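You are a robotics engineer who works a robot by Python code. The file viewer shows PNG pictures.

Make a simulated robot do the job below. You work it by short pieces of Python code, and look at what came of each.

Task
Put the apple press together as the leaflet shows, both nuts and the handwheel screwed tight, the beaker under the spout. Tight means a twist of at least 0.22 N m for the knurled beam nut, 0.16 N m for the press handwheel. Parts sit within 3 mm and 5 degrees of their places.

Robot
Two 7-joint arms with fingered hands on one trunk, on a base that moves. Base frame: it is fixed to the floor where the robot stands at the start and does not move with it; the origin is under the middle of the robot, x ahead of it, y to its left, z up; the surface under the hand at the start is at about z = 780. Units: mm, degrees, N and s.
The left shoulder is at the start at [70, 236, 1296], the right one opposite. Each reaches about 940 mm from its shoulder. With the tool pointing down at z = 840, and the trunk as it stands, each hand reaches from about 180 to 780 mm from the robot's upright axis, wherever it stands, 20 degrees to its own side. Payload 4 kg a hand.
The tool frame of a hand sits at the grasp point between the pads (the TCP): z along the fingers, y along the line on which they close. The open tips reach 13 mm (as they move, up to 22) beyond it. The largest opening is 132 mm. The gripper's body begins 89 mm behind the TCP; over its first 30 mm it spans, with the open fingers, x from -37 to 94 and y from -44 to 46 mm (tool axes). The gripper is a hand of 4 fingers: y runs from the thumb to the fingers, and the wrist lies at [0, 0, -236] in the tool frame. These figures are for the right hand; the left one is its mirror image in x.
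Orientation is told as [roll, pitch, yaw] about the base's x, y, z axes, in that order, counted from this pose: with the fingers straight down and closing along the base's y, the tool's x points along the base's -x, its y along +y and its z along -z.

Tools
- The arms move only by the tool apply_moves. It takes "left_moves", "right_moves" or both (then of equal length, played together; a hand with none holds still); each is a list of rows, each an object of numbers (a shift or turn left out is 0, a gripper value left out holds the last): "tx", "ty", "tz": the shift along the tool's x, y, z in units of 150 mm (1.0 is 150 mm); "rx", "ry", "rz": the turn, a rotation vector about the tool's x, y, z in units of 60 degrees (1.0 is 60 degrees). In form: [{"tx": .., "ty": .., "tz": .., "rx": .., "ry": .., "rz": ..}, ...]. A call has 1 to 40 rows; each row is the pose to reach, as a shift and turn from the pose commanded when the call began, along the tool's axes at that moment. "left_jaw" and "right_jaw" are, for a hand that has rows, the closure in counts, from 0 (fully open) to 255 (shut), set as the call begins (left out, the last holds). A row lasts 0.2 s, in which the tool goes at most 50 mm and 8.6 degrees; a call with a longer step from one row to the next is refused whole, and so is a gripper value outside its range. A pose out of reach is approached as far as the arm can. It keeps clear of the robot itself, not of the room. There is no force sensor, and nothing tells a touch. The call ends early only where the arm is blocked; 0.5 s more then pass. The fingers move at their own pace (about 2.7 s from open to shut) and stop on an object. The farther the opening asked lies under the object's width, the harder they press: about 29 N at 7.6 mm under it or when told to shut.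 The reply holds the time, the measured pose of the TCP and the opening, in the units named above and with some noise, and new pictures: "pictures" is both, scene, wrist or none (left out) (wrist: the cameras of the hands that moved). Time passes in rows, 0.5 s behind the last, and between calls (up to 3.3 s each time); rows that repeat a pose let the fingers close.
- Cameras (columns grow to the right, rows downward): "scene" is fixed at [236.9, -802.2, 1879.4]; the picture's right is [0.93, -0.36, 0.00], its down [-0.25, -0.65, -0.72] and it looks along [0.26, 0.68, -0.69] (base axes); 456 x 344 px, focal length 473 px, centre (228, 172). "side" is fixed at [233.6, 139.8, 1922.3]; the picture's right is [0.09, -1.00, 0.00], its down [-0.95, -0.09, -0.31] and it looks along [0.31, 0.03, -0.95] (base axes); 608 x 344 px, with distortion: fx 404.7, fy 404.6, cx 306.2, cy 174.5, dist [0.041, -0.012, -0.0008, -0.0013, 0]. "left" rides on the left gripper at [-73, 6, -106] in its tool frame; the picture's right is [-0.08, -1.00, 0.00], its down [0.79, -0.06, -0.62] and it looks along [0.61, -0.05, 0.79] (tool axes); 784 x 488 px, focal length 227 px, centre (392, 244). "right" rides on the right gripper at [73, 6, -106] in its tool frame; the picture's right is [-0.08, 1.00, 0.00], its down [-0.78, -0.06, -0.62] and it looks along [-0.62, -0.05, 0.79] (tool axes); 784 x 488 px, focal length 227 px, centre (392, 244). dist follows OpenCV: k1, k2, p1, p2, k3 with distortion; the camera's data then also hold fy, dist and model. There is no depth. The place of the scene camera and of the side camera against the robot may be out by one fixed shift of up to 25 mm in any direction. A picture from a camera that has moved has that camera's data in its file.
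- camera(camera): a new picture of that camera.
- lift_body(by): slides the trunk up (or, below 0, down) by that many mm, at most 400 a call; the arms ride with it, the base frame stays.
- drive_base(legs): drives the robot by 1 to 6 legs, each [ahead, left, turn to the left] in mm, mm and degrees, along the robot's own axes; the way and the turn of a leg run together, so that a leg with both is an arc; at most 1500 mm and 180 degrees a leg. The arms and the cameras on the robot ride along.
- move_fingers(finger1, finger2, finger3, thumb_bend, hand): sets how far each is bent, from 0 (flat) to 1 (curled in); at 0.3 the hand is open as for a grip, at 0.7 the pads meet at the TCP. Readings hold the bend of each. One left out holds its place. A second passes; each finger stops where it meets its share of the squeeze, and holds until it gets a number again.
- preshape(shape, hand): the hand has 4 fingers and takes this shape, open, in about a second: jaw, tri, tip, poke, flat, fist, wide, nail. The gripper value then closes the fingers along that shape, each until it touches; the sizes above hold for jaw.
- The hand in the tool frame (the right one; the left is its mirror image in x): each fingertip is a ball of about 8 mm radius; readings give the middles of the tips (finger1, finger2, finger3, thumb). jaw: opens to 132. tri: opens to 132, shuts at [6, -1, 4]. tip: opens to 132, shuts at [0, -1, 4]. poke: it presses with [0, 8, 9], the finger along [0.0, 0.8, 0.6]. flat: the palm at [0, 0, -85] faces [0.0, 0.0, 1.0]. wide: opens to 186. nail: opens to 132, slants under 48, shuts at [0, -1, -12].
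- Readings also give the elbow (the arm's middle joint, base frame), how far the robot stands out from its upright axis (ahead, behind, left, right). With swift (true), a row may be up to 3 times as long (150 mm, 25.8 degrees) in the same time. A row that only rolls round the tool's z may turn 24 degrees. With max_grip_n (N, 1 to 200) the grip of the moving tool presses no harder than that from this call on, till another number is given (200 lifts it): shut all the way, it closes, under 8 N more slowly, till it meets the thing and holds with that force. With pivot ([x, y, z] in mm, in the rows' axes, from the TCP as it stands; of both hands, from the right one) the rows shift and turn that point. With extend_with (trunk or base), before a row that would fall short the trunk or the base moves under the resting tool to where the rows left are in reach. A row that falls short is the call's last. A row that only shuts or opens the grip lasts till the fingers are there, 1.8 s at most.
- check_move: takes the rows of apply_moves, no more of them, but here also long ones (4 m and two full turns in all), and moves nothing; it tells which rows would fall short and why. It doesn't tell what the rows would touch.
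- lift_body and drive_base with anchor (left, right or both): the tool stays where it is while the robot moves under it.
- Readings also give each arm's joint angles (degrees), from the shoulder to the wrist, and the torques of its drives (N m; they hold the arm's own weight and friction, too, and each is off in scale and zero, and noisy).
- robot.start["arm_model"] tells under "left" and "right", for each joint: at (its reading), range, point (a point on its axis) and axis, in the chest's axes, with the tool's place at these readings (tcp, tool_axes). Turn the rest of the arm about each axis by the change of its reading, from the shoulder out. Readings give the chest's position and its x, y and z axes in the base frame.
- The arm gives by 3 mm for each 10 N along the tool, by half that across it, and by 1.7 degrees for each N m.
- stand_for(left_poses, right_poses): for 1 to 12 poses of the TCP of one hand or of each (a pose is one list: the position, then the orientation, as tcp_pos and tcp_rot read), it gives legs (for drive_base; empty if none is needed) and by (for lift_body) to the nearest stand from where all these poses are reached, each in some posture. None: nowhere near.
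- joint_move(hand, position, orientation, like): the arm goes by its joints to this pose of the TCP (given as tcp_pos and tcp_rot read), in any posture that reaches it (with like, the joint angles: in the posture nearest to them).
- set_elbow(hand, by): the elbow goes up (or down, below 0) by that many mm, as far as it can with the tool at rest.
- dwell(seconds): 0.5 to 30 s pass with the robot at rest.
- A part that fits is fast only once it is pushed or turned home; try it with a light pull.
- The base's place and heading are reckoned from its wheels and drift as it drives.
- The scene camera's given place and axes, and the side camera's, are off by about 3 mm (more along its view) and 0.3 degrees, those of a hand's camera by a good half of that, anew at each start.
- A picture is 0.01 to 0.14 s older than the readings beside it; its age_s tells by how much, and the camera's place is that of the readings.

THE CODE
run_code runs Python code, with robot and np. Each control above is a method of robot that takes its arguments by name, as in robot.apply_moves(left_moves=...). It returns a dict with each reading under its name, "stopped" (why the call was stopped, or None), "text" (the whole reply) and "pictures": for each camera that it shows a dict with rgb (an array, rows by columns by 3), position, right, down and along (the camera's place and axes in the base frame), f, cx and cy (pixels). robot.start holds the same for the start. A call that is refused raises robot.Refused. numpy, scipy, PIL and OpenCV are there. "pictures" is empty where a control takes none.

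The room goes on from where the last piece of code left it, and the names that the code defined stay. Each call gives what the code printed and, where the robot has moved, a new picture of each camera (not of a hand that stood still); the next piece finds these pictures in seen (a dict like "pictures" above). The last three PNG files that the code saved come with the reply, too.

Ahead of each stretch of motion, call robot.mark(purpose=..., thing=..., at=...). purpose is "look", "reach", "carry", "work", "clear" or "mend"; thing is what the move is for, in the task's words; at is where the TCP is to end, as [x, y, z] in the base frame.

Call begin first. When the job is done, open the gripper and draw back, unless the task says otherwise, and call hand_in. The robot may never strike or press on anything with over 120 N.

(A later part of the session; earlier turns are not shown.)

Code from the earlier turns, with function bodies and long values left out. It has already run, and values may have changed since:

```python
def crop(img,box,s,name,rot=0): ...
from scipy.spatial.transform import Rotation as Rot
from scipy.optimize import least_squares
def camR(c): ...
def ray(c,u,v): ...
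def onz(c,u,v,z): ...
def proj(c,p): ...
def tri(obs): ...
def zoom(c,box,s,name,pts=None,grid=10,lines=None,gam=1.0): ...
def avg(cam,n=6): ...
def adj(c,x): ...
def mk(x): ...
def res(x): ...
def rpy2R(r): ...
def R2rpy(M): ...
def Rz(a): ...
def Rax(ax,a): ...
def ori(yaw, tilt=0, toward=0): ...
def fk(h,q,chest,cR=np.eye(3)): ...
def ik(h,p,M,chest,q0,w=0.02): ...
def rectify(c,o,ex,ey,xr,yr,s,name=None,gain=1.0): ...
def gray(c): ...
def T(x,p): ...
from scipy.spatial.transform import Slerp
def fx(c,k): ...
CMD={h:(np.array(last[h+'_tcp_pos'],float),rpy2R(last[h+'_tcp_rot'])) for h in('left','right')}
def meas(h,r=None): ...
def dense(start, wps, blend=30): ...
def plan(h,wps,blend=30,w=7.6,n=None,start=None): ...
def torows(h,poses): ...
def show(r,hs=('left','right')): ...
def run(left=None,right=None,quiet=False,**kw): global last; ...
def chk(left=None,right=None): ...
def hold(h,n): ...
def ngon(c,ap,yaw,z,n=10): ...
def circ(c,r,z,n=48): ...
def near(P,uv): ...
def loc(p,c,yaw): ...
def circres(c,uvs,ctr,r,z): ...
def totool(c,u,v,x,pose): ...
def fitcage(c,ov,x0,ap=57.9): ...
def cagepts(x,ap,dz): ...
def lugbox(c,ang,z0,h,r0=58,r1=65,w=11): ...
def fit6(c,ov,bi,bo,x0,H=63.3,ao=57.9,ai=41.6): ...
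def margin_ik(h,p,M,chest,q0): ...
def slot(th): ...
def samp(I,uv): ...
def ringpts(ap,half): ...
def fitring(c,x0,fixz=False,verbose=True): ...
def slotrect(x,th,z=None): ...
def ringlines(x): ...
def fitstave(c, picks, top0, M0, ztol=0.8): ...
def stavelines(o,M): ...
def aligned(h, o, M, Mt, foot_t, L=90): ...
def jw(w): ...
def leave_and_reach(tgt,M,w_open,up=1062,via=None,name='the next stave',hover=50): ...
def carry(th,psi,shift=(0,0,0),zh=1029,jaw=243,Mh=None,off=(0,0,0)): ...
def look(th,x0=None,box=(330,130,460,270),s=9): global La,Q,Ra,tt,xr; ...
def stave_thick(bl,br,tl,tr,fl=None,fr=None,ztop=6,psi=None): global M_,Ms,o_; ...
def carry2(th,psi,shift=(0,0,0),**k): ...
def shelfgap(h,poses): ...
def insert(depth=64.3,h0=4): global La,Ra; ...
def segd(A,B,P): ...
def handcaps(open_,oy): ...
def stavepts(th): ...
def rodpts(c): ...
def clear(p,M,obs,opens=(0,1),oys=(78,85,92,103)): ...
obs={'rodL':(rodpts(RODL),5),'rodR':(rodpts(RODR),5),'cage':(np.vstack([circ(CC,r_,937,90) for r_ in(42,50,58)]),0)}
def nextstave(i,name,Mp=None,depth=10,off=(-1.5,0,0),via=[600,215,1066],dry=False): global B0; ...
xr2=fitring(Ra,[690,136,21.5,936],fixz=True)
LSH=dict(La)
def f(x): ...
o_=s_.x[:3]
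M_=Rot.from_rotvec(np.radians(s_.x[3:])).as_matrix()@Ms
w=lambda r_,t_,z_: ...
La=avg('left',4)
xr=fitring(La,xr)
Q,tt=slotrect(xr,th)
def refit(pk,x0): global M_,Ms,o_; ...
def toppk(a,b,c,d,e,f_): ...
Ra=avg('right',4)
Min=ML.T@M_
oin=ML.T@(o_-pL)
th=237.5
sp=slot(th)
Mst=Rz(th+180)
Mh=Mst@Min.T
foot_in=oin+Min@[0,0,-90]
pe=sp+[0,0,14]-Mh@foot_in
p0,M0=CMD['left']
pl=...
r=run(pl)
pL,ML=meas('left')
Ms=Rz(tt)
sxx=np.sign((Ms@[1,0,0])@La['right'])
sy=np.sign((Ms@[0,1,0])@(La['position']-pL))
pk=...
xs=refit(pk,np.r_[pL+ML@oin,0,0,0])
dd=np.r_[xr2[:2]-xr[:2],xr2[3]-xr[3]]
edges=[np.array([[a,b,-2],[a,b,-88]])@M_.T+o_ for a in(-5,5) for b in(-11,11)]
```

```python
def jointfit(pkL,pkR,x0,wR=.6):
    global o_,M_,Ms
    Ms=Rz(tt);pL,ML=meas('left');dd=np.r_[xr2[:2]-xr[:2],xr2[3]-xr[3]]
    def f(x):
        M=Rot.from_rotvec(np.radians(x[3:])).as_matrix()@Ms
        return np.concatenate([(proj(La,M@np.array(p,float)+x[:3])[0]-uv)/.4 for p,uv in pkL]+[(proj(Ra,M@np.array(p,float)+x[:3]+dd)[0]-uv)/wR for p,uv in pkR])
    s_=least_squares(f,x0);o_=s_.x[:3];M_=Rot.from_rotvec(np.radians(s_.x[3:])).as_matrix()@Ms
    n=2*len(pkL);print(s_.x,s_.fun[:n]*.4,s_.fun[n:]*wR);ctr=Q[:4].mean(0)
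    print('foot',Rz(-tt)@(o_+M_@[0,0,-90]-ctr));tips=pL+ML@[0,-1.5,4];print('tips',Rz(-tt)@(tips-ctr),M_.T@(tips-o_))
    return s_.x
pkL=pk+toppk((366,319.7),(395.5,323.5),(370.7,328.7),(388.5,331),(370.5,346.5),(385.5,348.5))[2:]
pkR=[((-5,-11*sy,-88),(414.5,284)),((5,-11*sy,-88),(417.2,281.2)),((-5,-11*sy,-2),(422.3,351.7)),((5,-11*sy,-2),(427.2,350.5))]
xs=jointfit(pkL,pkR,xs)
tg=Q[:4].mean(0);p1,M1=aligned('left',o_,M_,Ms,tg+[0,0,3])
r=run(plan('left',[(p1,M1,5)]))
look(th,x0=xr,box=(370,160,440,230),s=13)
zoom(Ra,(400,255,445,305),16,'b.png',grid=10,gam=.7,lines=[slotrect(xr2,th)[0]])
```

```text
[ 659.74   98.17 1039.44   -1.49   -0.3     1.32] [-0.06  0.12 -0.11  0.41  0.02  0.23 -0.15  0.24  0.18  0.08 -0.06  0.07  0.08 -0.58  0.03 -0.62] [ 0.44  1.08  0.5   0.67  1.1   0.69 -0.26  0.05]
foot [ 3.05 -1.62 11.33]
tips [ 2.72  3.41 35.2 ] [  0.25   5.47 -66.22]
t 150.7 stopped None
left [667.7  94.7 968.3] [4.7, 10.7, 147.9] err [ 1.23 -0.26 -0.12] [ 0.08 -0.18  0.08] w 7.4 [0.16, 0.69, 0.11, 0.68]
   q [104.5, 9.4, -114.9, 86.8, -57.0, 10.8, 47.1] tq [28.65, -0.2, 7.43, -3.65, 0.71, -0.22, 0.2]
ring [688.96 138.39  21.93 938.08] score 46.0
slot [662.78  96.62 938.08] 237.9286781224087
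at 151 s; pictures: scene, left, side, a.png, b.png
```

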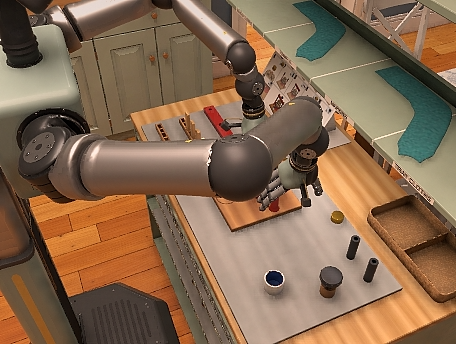

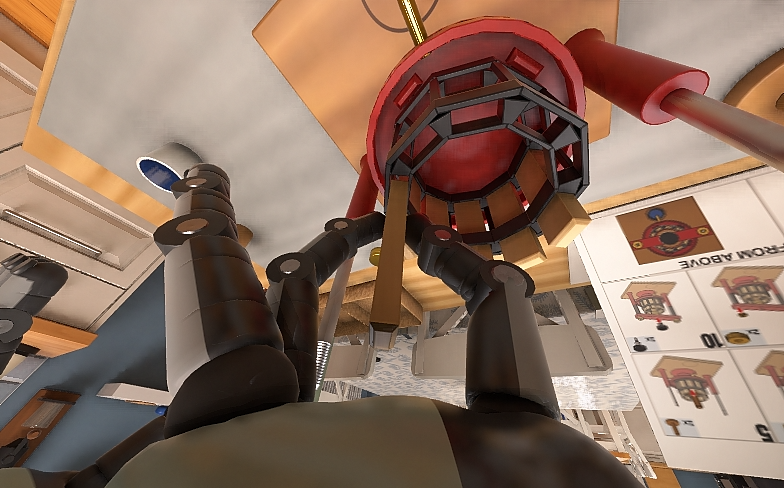

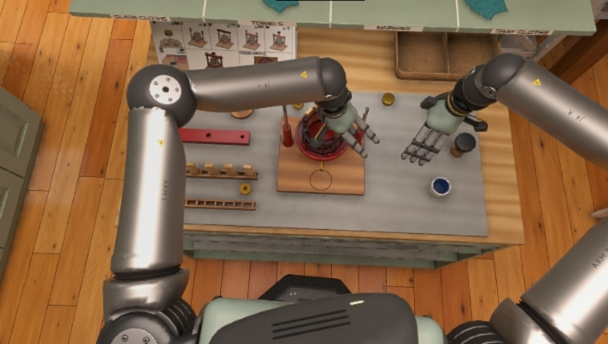

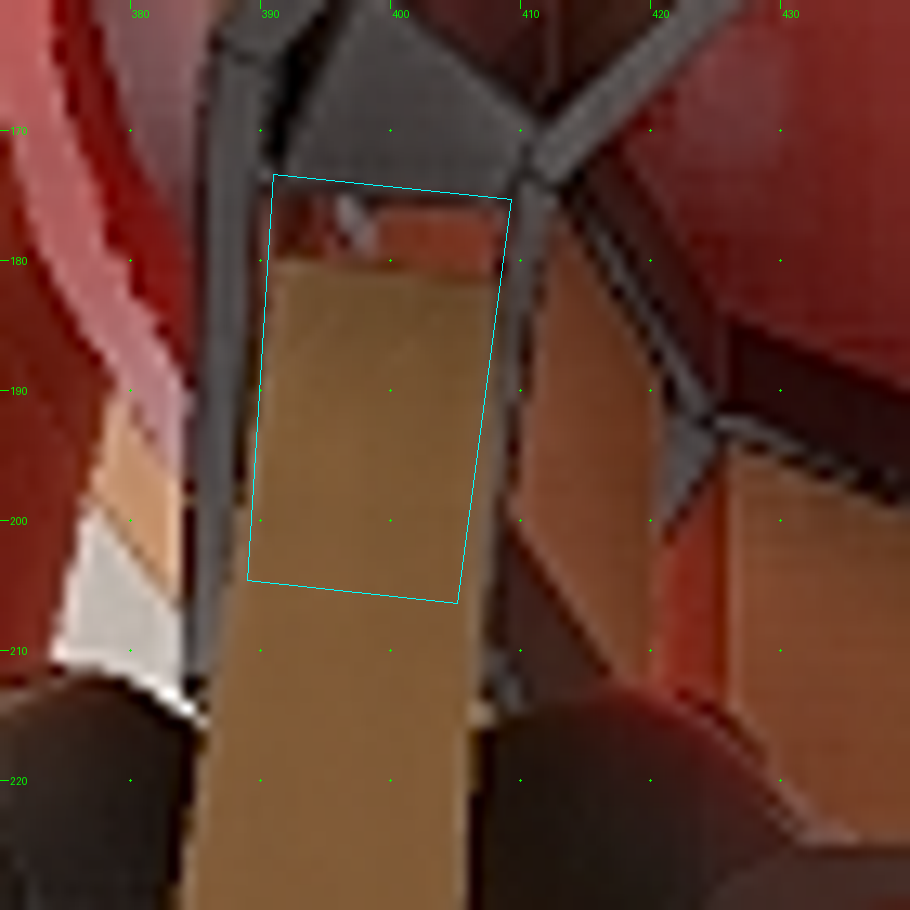

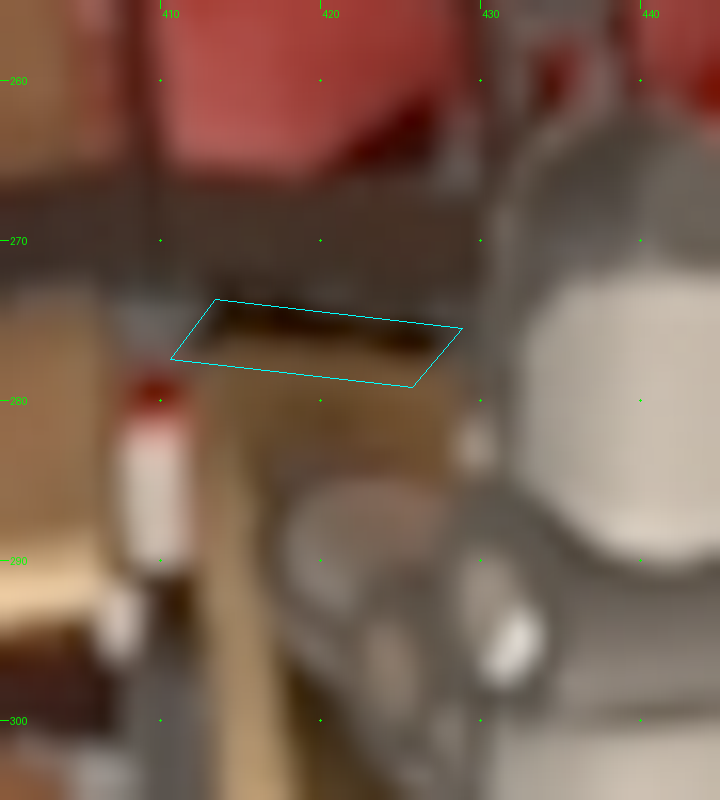

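```python
p0,M0=CMD['left'];F=Rz(tt)
w=lambda r_,t_,z_:p0+F@np.array([r_,t_,z_],float)
r=run([(w(0,.9*sy,-.5),M0),(w(0,.9*sy,-3),M0),(w(0,.9*sy,-6),M0),(w(0,.9*sy,-9),M0)]);print(r['left_fingertips'])
look(th,x0=xr,box=(340,160,440,360),s=6)
zoom(Ra,(400,255,445,305),14,'b.png',grid=10,gam=.7,lines=[slotrect(xr2,th)[0]])
```

```text
t 152.0 stopped None
left [667.3  94.8 959.9] [4.8, 10.8, 147.9] err [ 1.59 -0.63  0.48] [-0.05 -0.21  0.06] w 7.2 [0.14, 0.69, 0.15, 0.68]
   q [103.6, 9.4, -115.3, 86.8, -56.4, 10.0, 47.0] tq [26.2, 0.31, 6.56, -2.0, -0.15, 0.0, 0.08]
[[-22.6, 91.3, -3.5], [-0.4, 11.1, 5.4], [22.7, 90.3, -2.4], [-0.7, -12.8, 3.4]]
ring [688.42 140.47  20.41 939.4 ] score 44.8
slot [661.14  99.4  939.4 ] 236.41017874627386
at 152 s; pictures: scene, left, side, a.png, b.png
```

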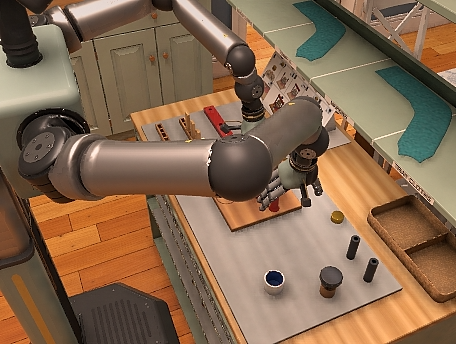

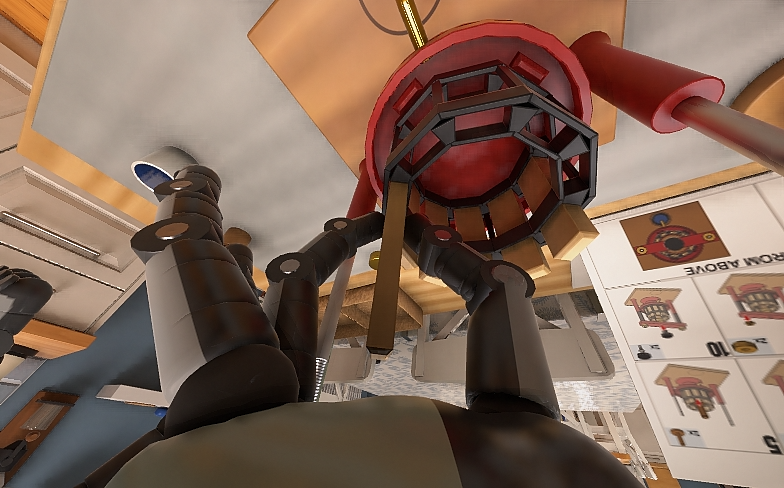

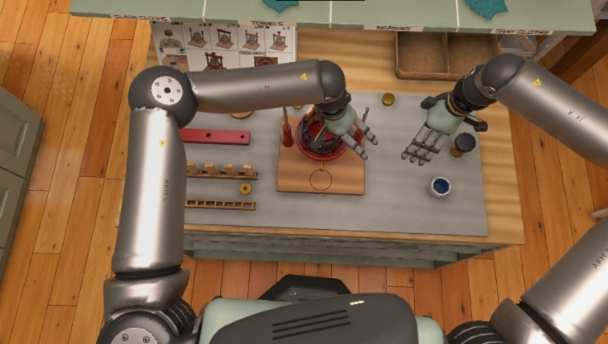

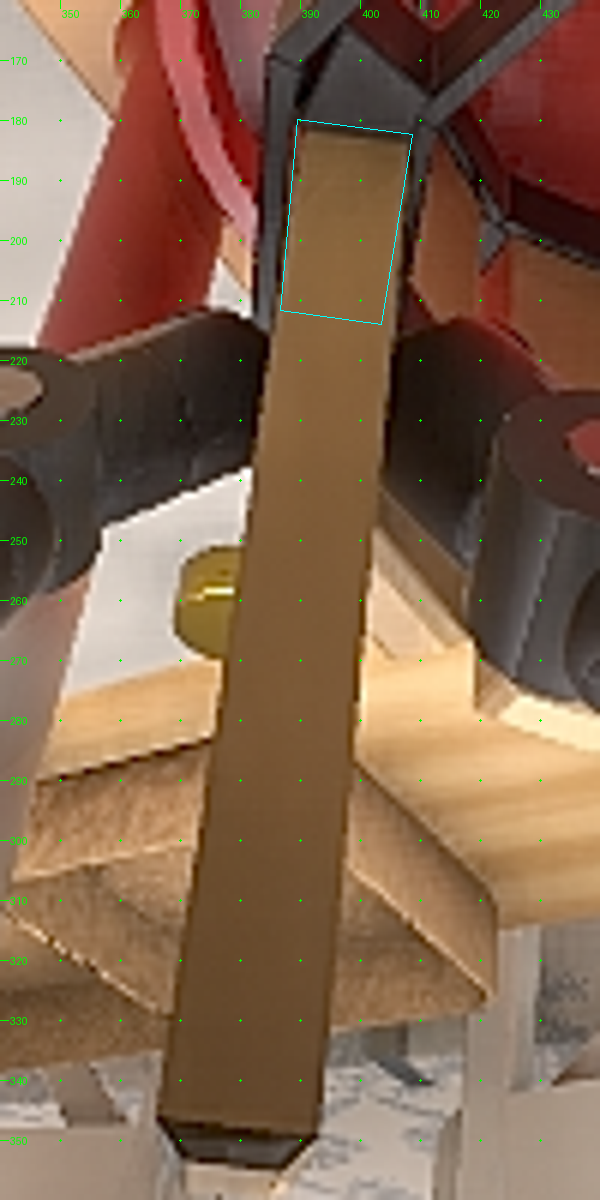

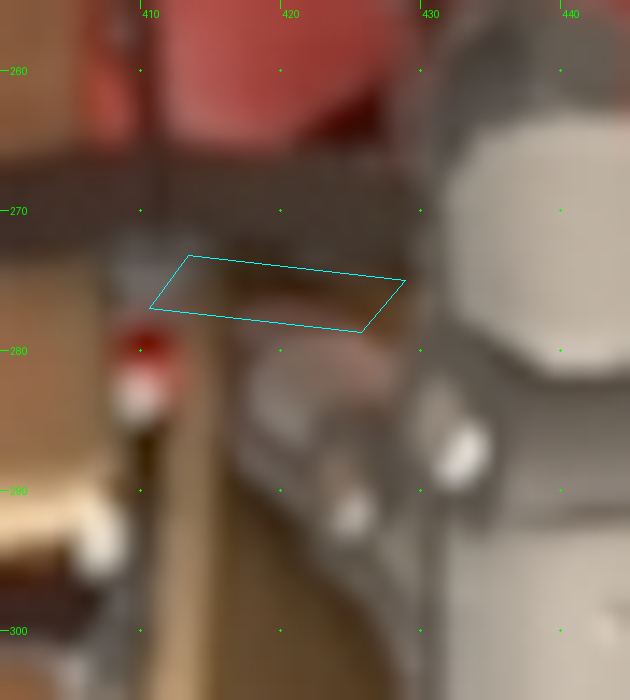

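```python
La=avg('left',8);Ra=avg('right',8)
zoom(La,(350,325,410,370),16,'a.png',grid=10,gam=.6)
zoom(La,(370,160,430,220),16,'b.png',grid=10,gam=.55)
zoom(Ra,(360,225,460,365),8,'c.png',grid=10,gam=.6)
```

```text
at 152 s; pictures: a.png, b.png, c.png
```

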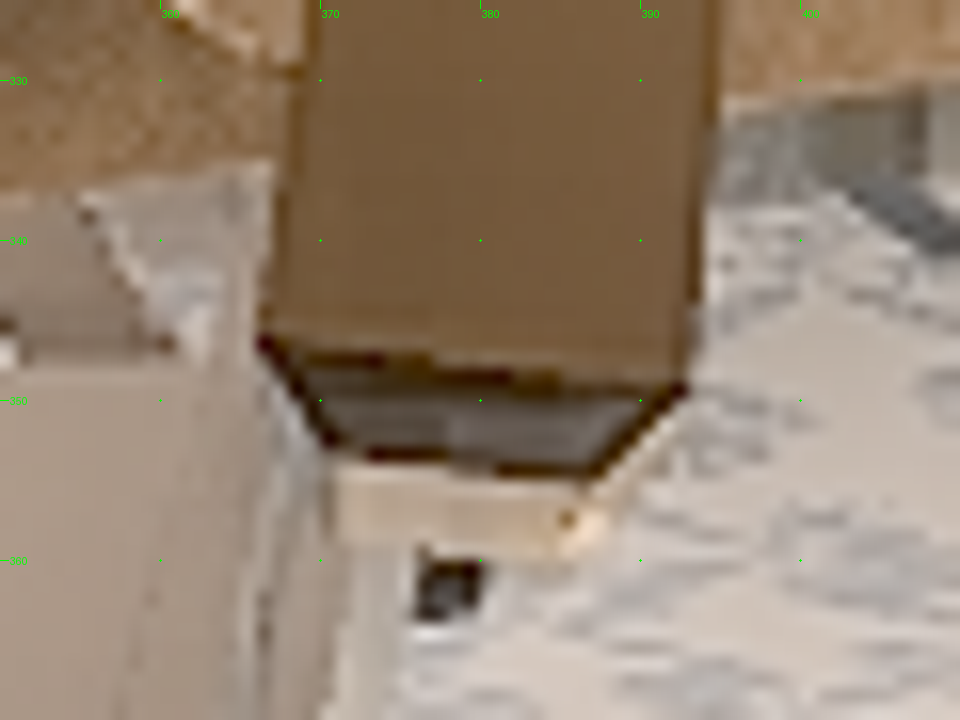

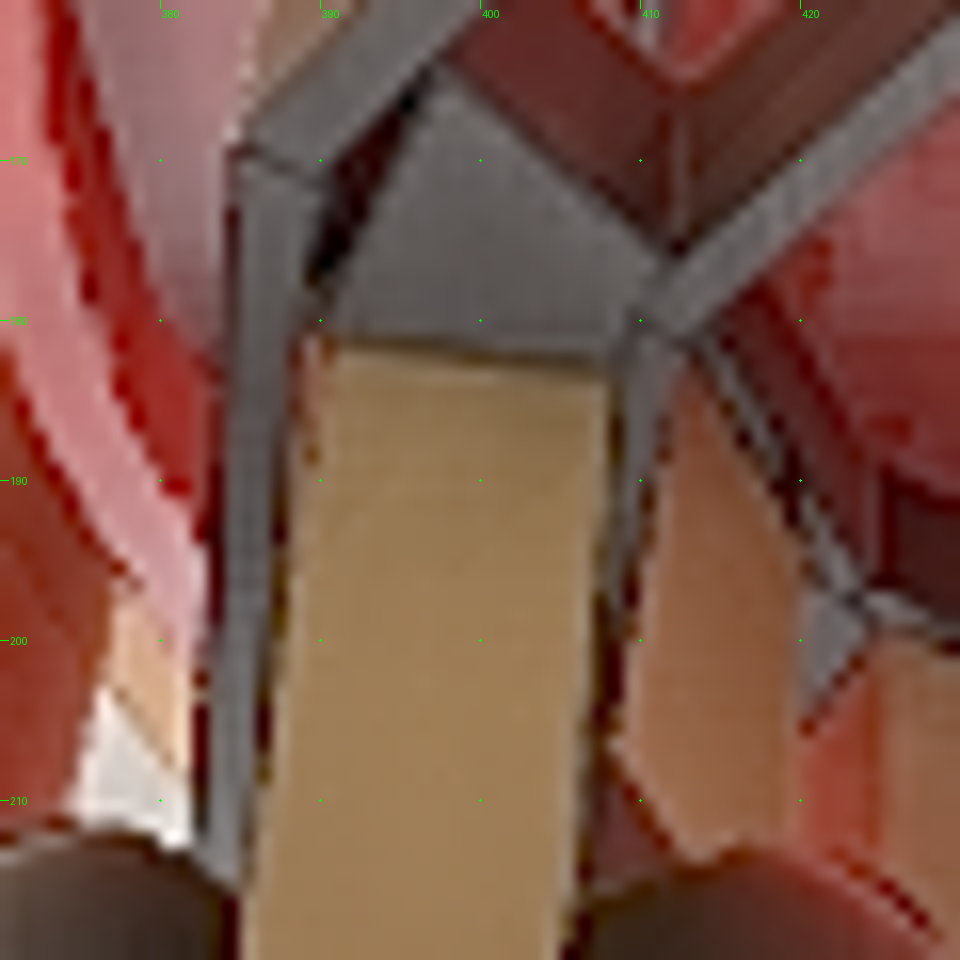

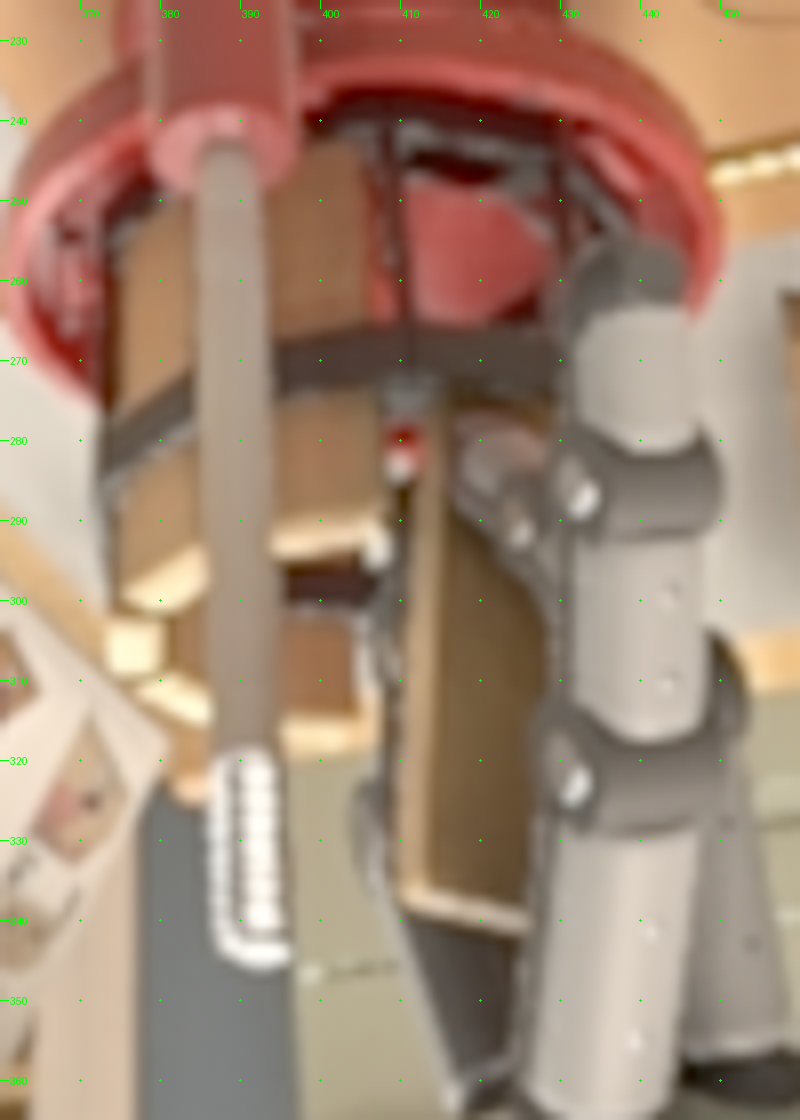

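```python
xr=fitring(La,xr);Q,tt=slotrect(xr,th);Ms=Rz(tt);pL,ML=meas('left');ctr=Q[:4].mean(0)
xr2n=fitring(Ra,xr2,fixz=True)
tp=toppk((366,346),(393,349.5),(370.7,353.3),(387.3,355),(371,359),(385.5,360.5))
def lineres(c,A,B,uv):
    a,b=proj(c,[A,B]);d=(b-a)/np.linalg.norm(b-a);v=np.array(uv)-a;return v[0]*d[1]-v[1]*d[0]
for Lb in(-88,-90):
    def f(x):
        M=Rot.from_rotvec(np.radians(x[3:])).as_matrix()@Ms;P=lambda p:M@np.array(p,float)+x[:3]
        r_=[(proj(La,P(p))[0]-uv)/.4 for p,uv in tp+[((-5*sxx,11*sy,Lb),(390,181.3)),((5*sxx,11*sy,Lb),(408.2,183))]]
        return np.concatenate(r_)
    s_=least_squares(f,np.r_[672,92,1028,0,0,0]);o_=s_.x[:3];M_=Rot.from_rotvec(np.radians(s_.x[3:])).as_matrix()@Ms
    print(Lb,s_.x,Rz(-tt)@s_.x[3:],s_.fun*.4)
    print('  near',Rz(-tt)@(o_+M_@[0,11*sy,Lb]-ctr),'far',Rz(-tt)@(o_+M_@[0,-11*sy,Lb]-ctr),'tips',M_.T@(pL+ML@[0,-1.5,4]-o_))
    dd=np.r_[xr2[:2]+[-.5,1.5]-xr[:2],xr2[3]-xr[3]]
    edges=[np.array([[a,b,-2],[a,b,Lb]])@M_.T+o_ for a in(-5,5) for b in(-11,11)]
    zoom(Ra,(400,260,440,350),12,'ab'[Lb==-90]+'.png',grid=10,gam=.7,lines=[e_+dd for e_ in edges]+stavelines(o_+dd,M_)[:1])
# the first stave seen from the side while it hung free
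zoom(LSH,(385,95,425,125),24,'c.png',grid=10,gam=.7)
```

```text
ring [688.41 140.47  20.4  939.41] score 43.7
ring [692.57 141.1   23.46 936.  ] score 5.8
-88 [ 671.93   93.47 1025.88    4.37    7.61    0.54] [-8.76 -0.57  0.54] [-0.21 -0.05  0.47 -0.31 -0.11  0.13 -0.22  0.36  0.34 -0.15 -0.24 -0.02  0.27 -0.16 -0.29  0.19]
  near [ -0.01 -11.99   1.17] far [-0.19  9.75 -2.18] tips [ -0.41   6.86 -69.78]
-90 [ 673.13   92.68 1025.51    4.21    7.36    0.54] [-8.46 -0.57  0.54] [ 0.01 -0.01  0.24 -0.33  0.03  0.07 -0.35  0.27  0.42 -0.03 -0.35  0.08  0.46 -0.19 -0.47  0.12]
  near [  0.  -10.4  -1.3] far [-0.19 11.36 -4.54] tips [ -0.41   5.01 -69.66]
at 152 s; pictures: a.png, b.png, c.png
```

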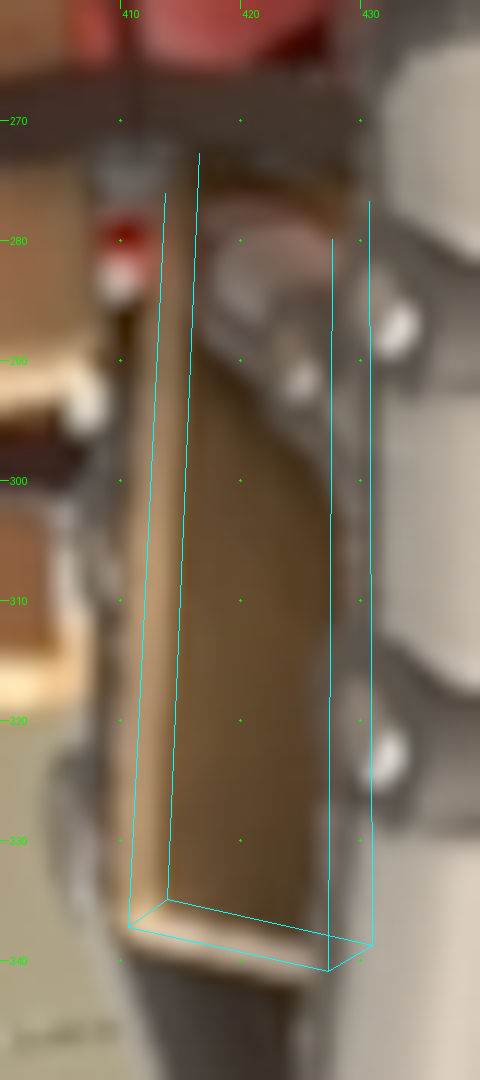

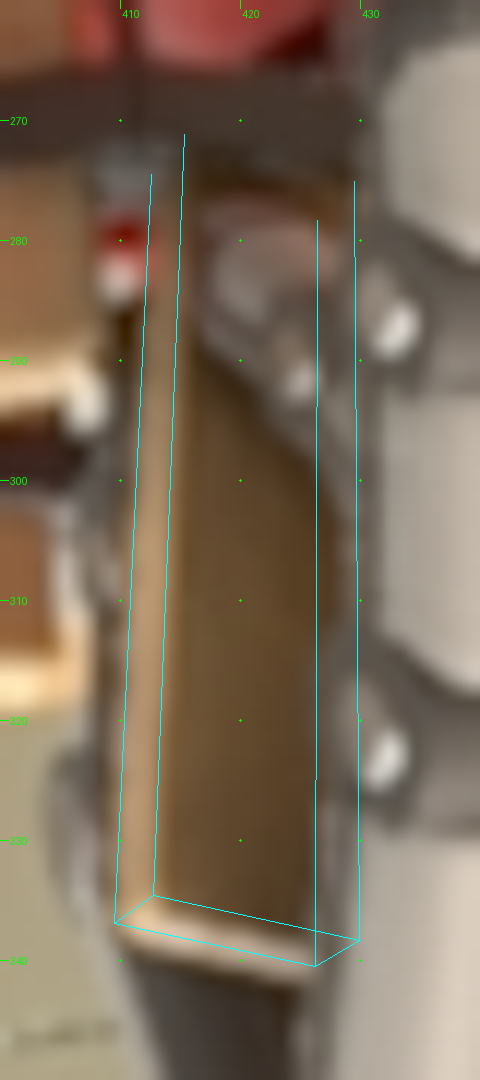

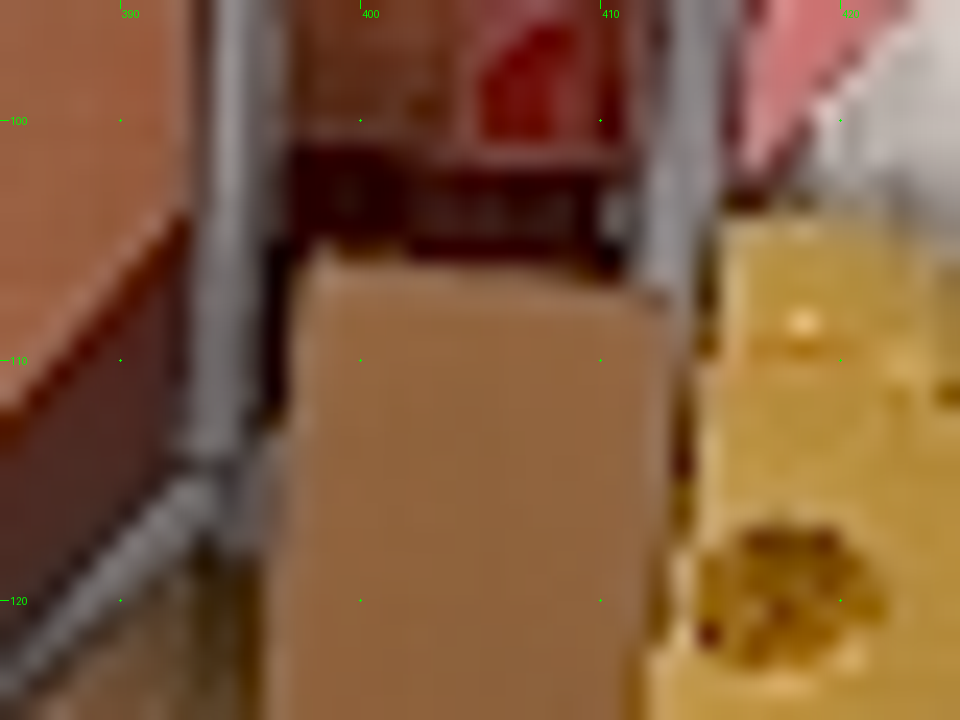

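```python
p0,M0=CMD['left'];F=Rz(tt);far=-sy
w=lambda r_,t_,z_:p0+F@np.array([r_,t_*far,z_],float)
r=run([(w(0,0,3),M0),(w(0,.3,3.8),M0),(w(0,1.4,3.8),M0),(w(0,1.4,3.5),M0),(w(0,1.4,.5),M0),(w(0,1.2,-2),M0)]);print(r['left_fingertips'])
look(th,x0=xr,box=(340,160,440,370),s=6)
zoom(Ra,(360,225,460,365),7,'b.png',grid=10,gam=.6)
```

```text
t 153.7 stopped None
left [666.8  94.1 957.7] [4.8, 10.7, 147.9] err [ 0.09 -0.67  0.28] [ 0.   -0.13  0.06] w 8.0 [0.21, 0.69, 0.22, 0.67]
   q [103.5, 9.1, -116.3, 86.4, -55.5, 10.2, 47.0] tq [27.62, 0.21, 6.95, -3.65, 0.41, -0.32, 0.06]
[[-22.0, 83.6, 1.8], [0.1, 10.2, 4.2], [23.0, 82.9, 1.2], [-0.7, -12.8, 3.4]]
ring [688.76 138.26  20.46 939.74] score 41.4
slot [661.52  97.17 939.74] 236.45859007718423
at 154 s; pictures: scene, side, a.png, b.png
```

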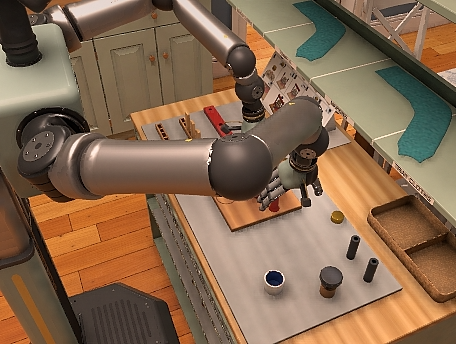

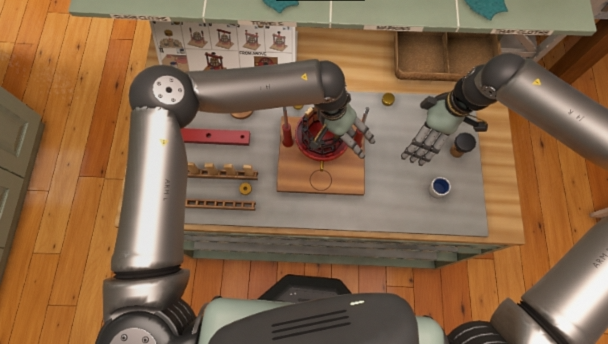

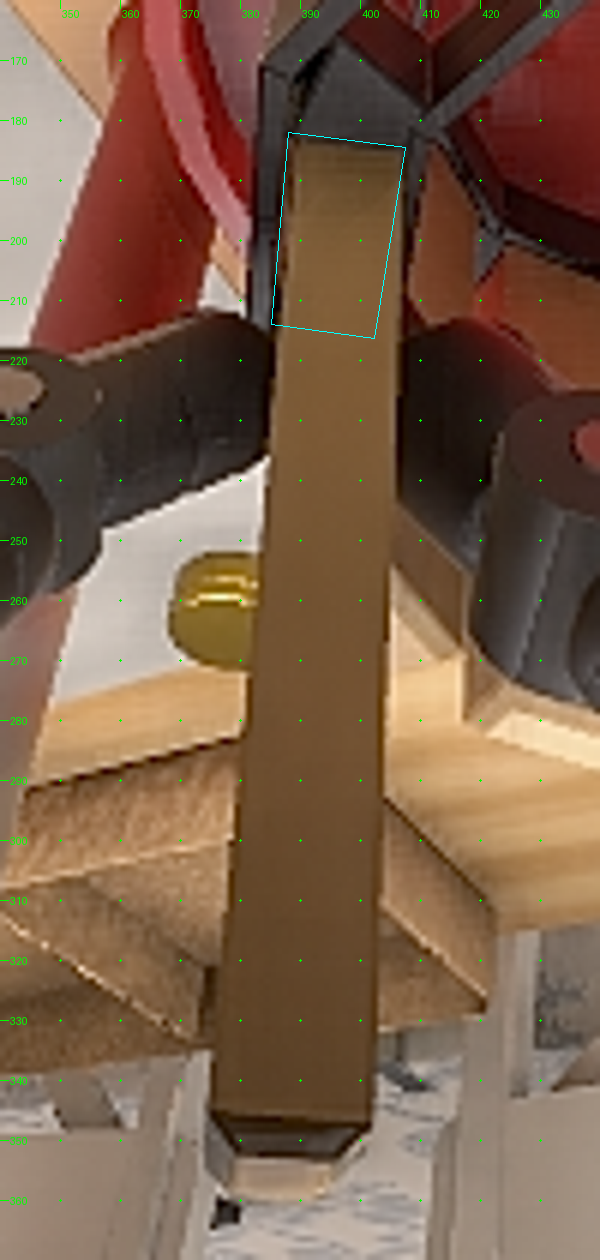

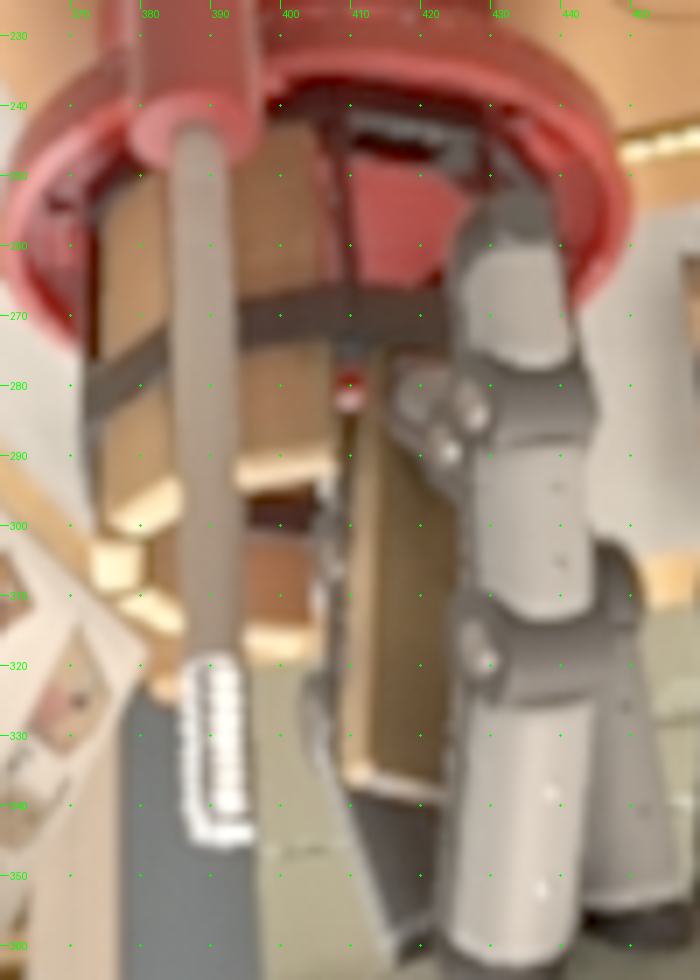

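```python
p0,M0=CMD['left']
r=run([(w(.2,-1,-1),M0),(w(.4,-2,-2.2),M0),(w(.6,-3,-4),M0),(w(.6,-3.1,-6),M0)]);print(r['left_fingertips'])
look(th,x0=xr,box=(340,160,440,370),s=6)
zoom(Ra,(360,225,460,365),7,'b.png',grid=10,gam=.6)
zoom(La,(355,310,415,365),15,'c.png',grid=10,gam=.6)
```

```text
t 155.0 stopped None
left [664.   96.1 953.5] [4.9, 10.7, 147.9] err [0.2  0.11 2.08] [-0.08 -0.07  0.04] w 7.1 [0.14, 0.68, 0.14, 0.68]
   q [103.1, 9.4, -116.4, 87.1, -55.2, 9.4, 47.2] tq [27.35, -0.17, 6.73, -3.39, 0.35, -0.11, 0.17]
[[-22.6, 90.6, -3.6], [-0.7, 10.8, 4.7], [23.5, 90.0, -3.1], [0.4, -13.5, 4.1]]
ring [689.78 138.86  20.48 937.95] score 41.3
slot [662.56  97.76 937.95] 236.48350834306103
at 155 s; pictures: scene, left, side, a.png, b.png, c.png
```

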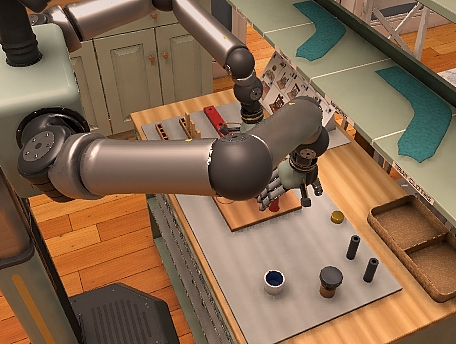

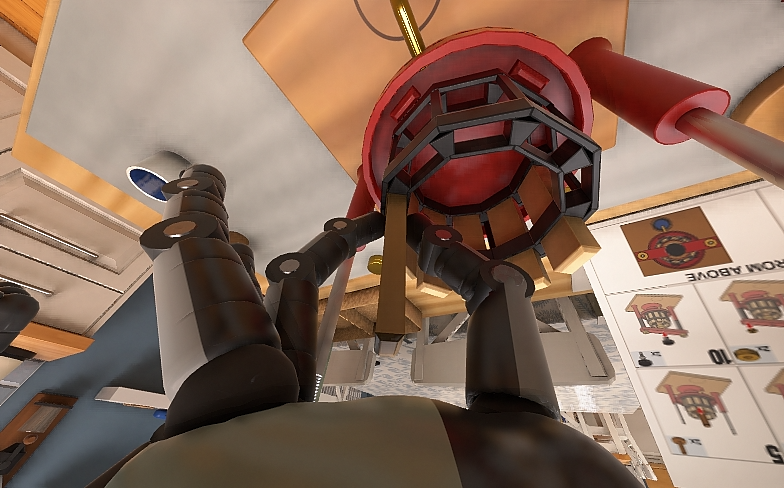

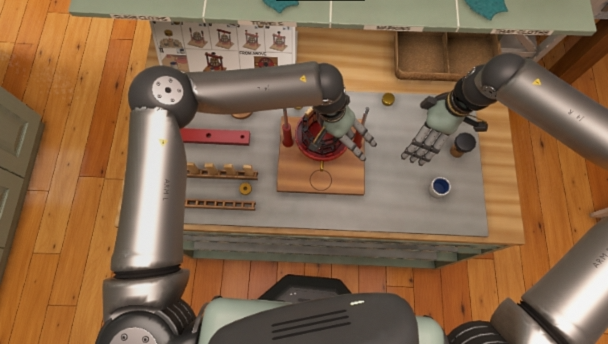

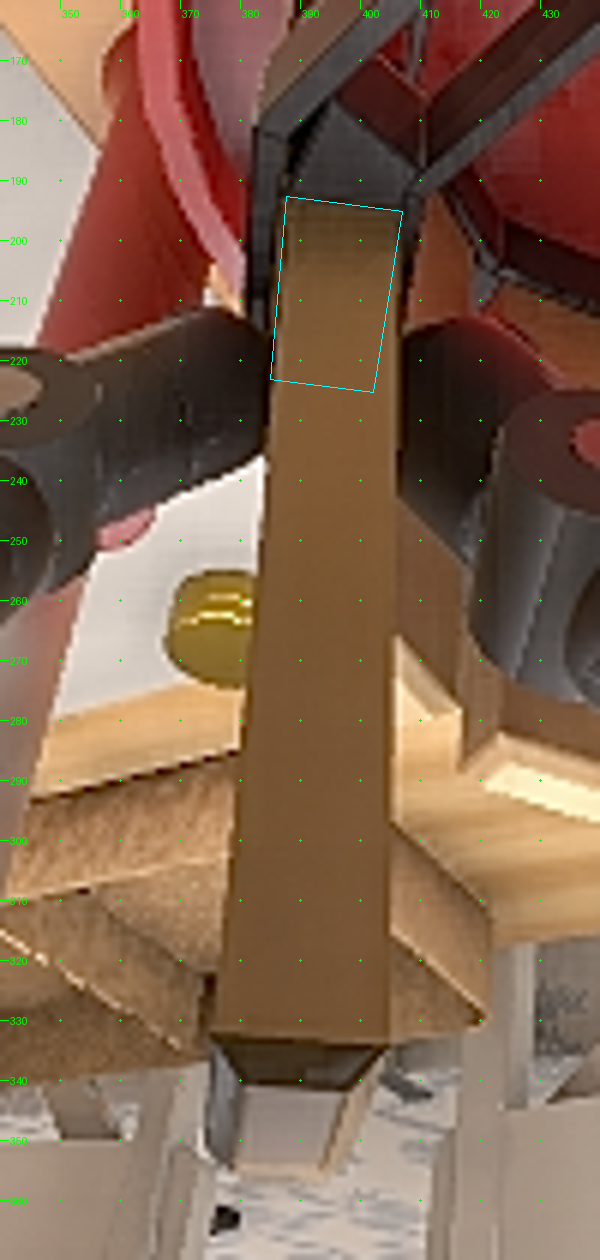

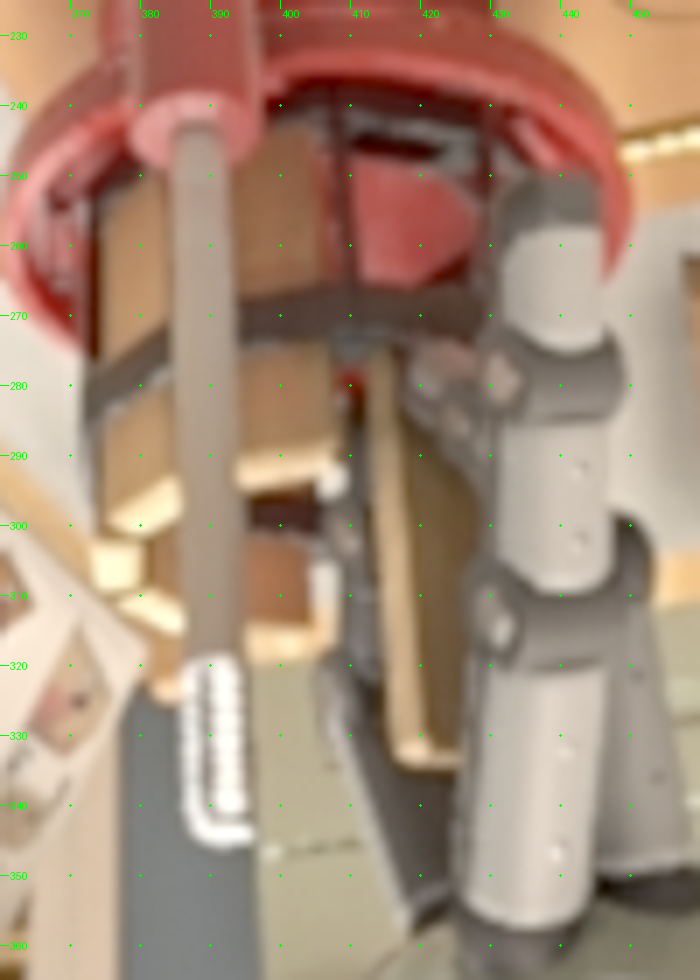

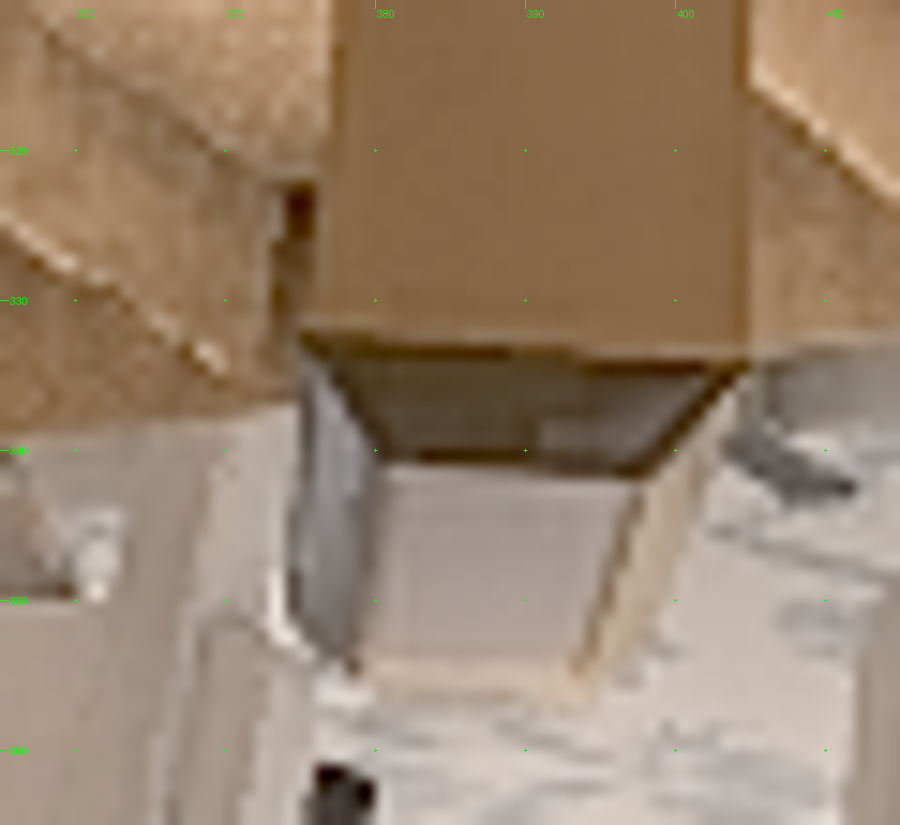

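```python
import inspect
print(CMD['left'][0], R2rpy(CMD['left'][1]))
```

```text
[663.8   95.99 951.42] [  4.87  10.59 147.86]
at 155 s; pictures: none, as the robot has not moved
```

```python
robot.mark(purpose="clear",thing="sixth stave",at=CMD['left'][0].round().tolist())
r=run(hold('left',3),left_jaw=jw(25))
La=avg('left',2);Ra=avg('right',3)
zoom(La,(300,120,500,290),5,'a.png',grid=10,gam=.7)
zoom(Ra,(320,200,490,380),5,'b.png',grid=10,gam=.7)
print(r['left_fingertips'])
```

```text
t 157.1 stopped None
left [663.9  96.4 953.5] [4.8, 10.8, 147.9] err [0.1  0.41 2.08] [-0.05 -0.21  0.06] w 23.4 [0.02, 0.63, 0.06, 0.63]
   q [103.1, 9.4, -116.4, 87.1, -55.2, 9.4, 47.2] tq [27.74, -0.3, 7.69, -3.48, 0.6, -0.13, 0.1]
[[-22.7, 99.8, -10.4], [-0.3, 20.5, 4.7], [23.0, 97.5, -7.1], [0.0, -21.6, 3.4]]
at 157 s; pictures: scene, left, side, a.png, b.png
```

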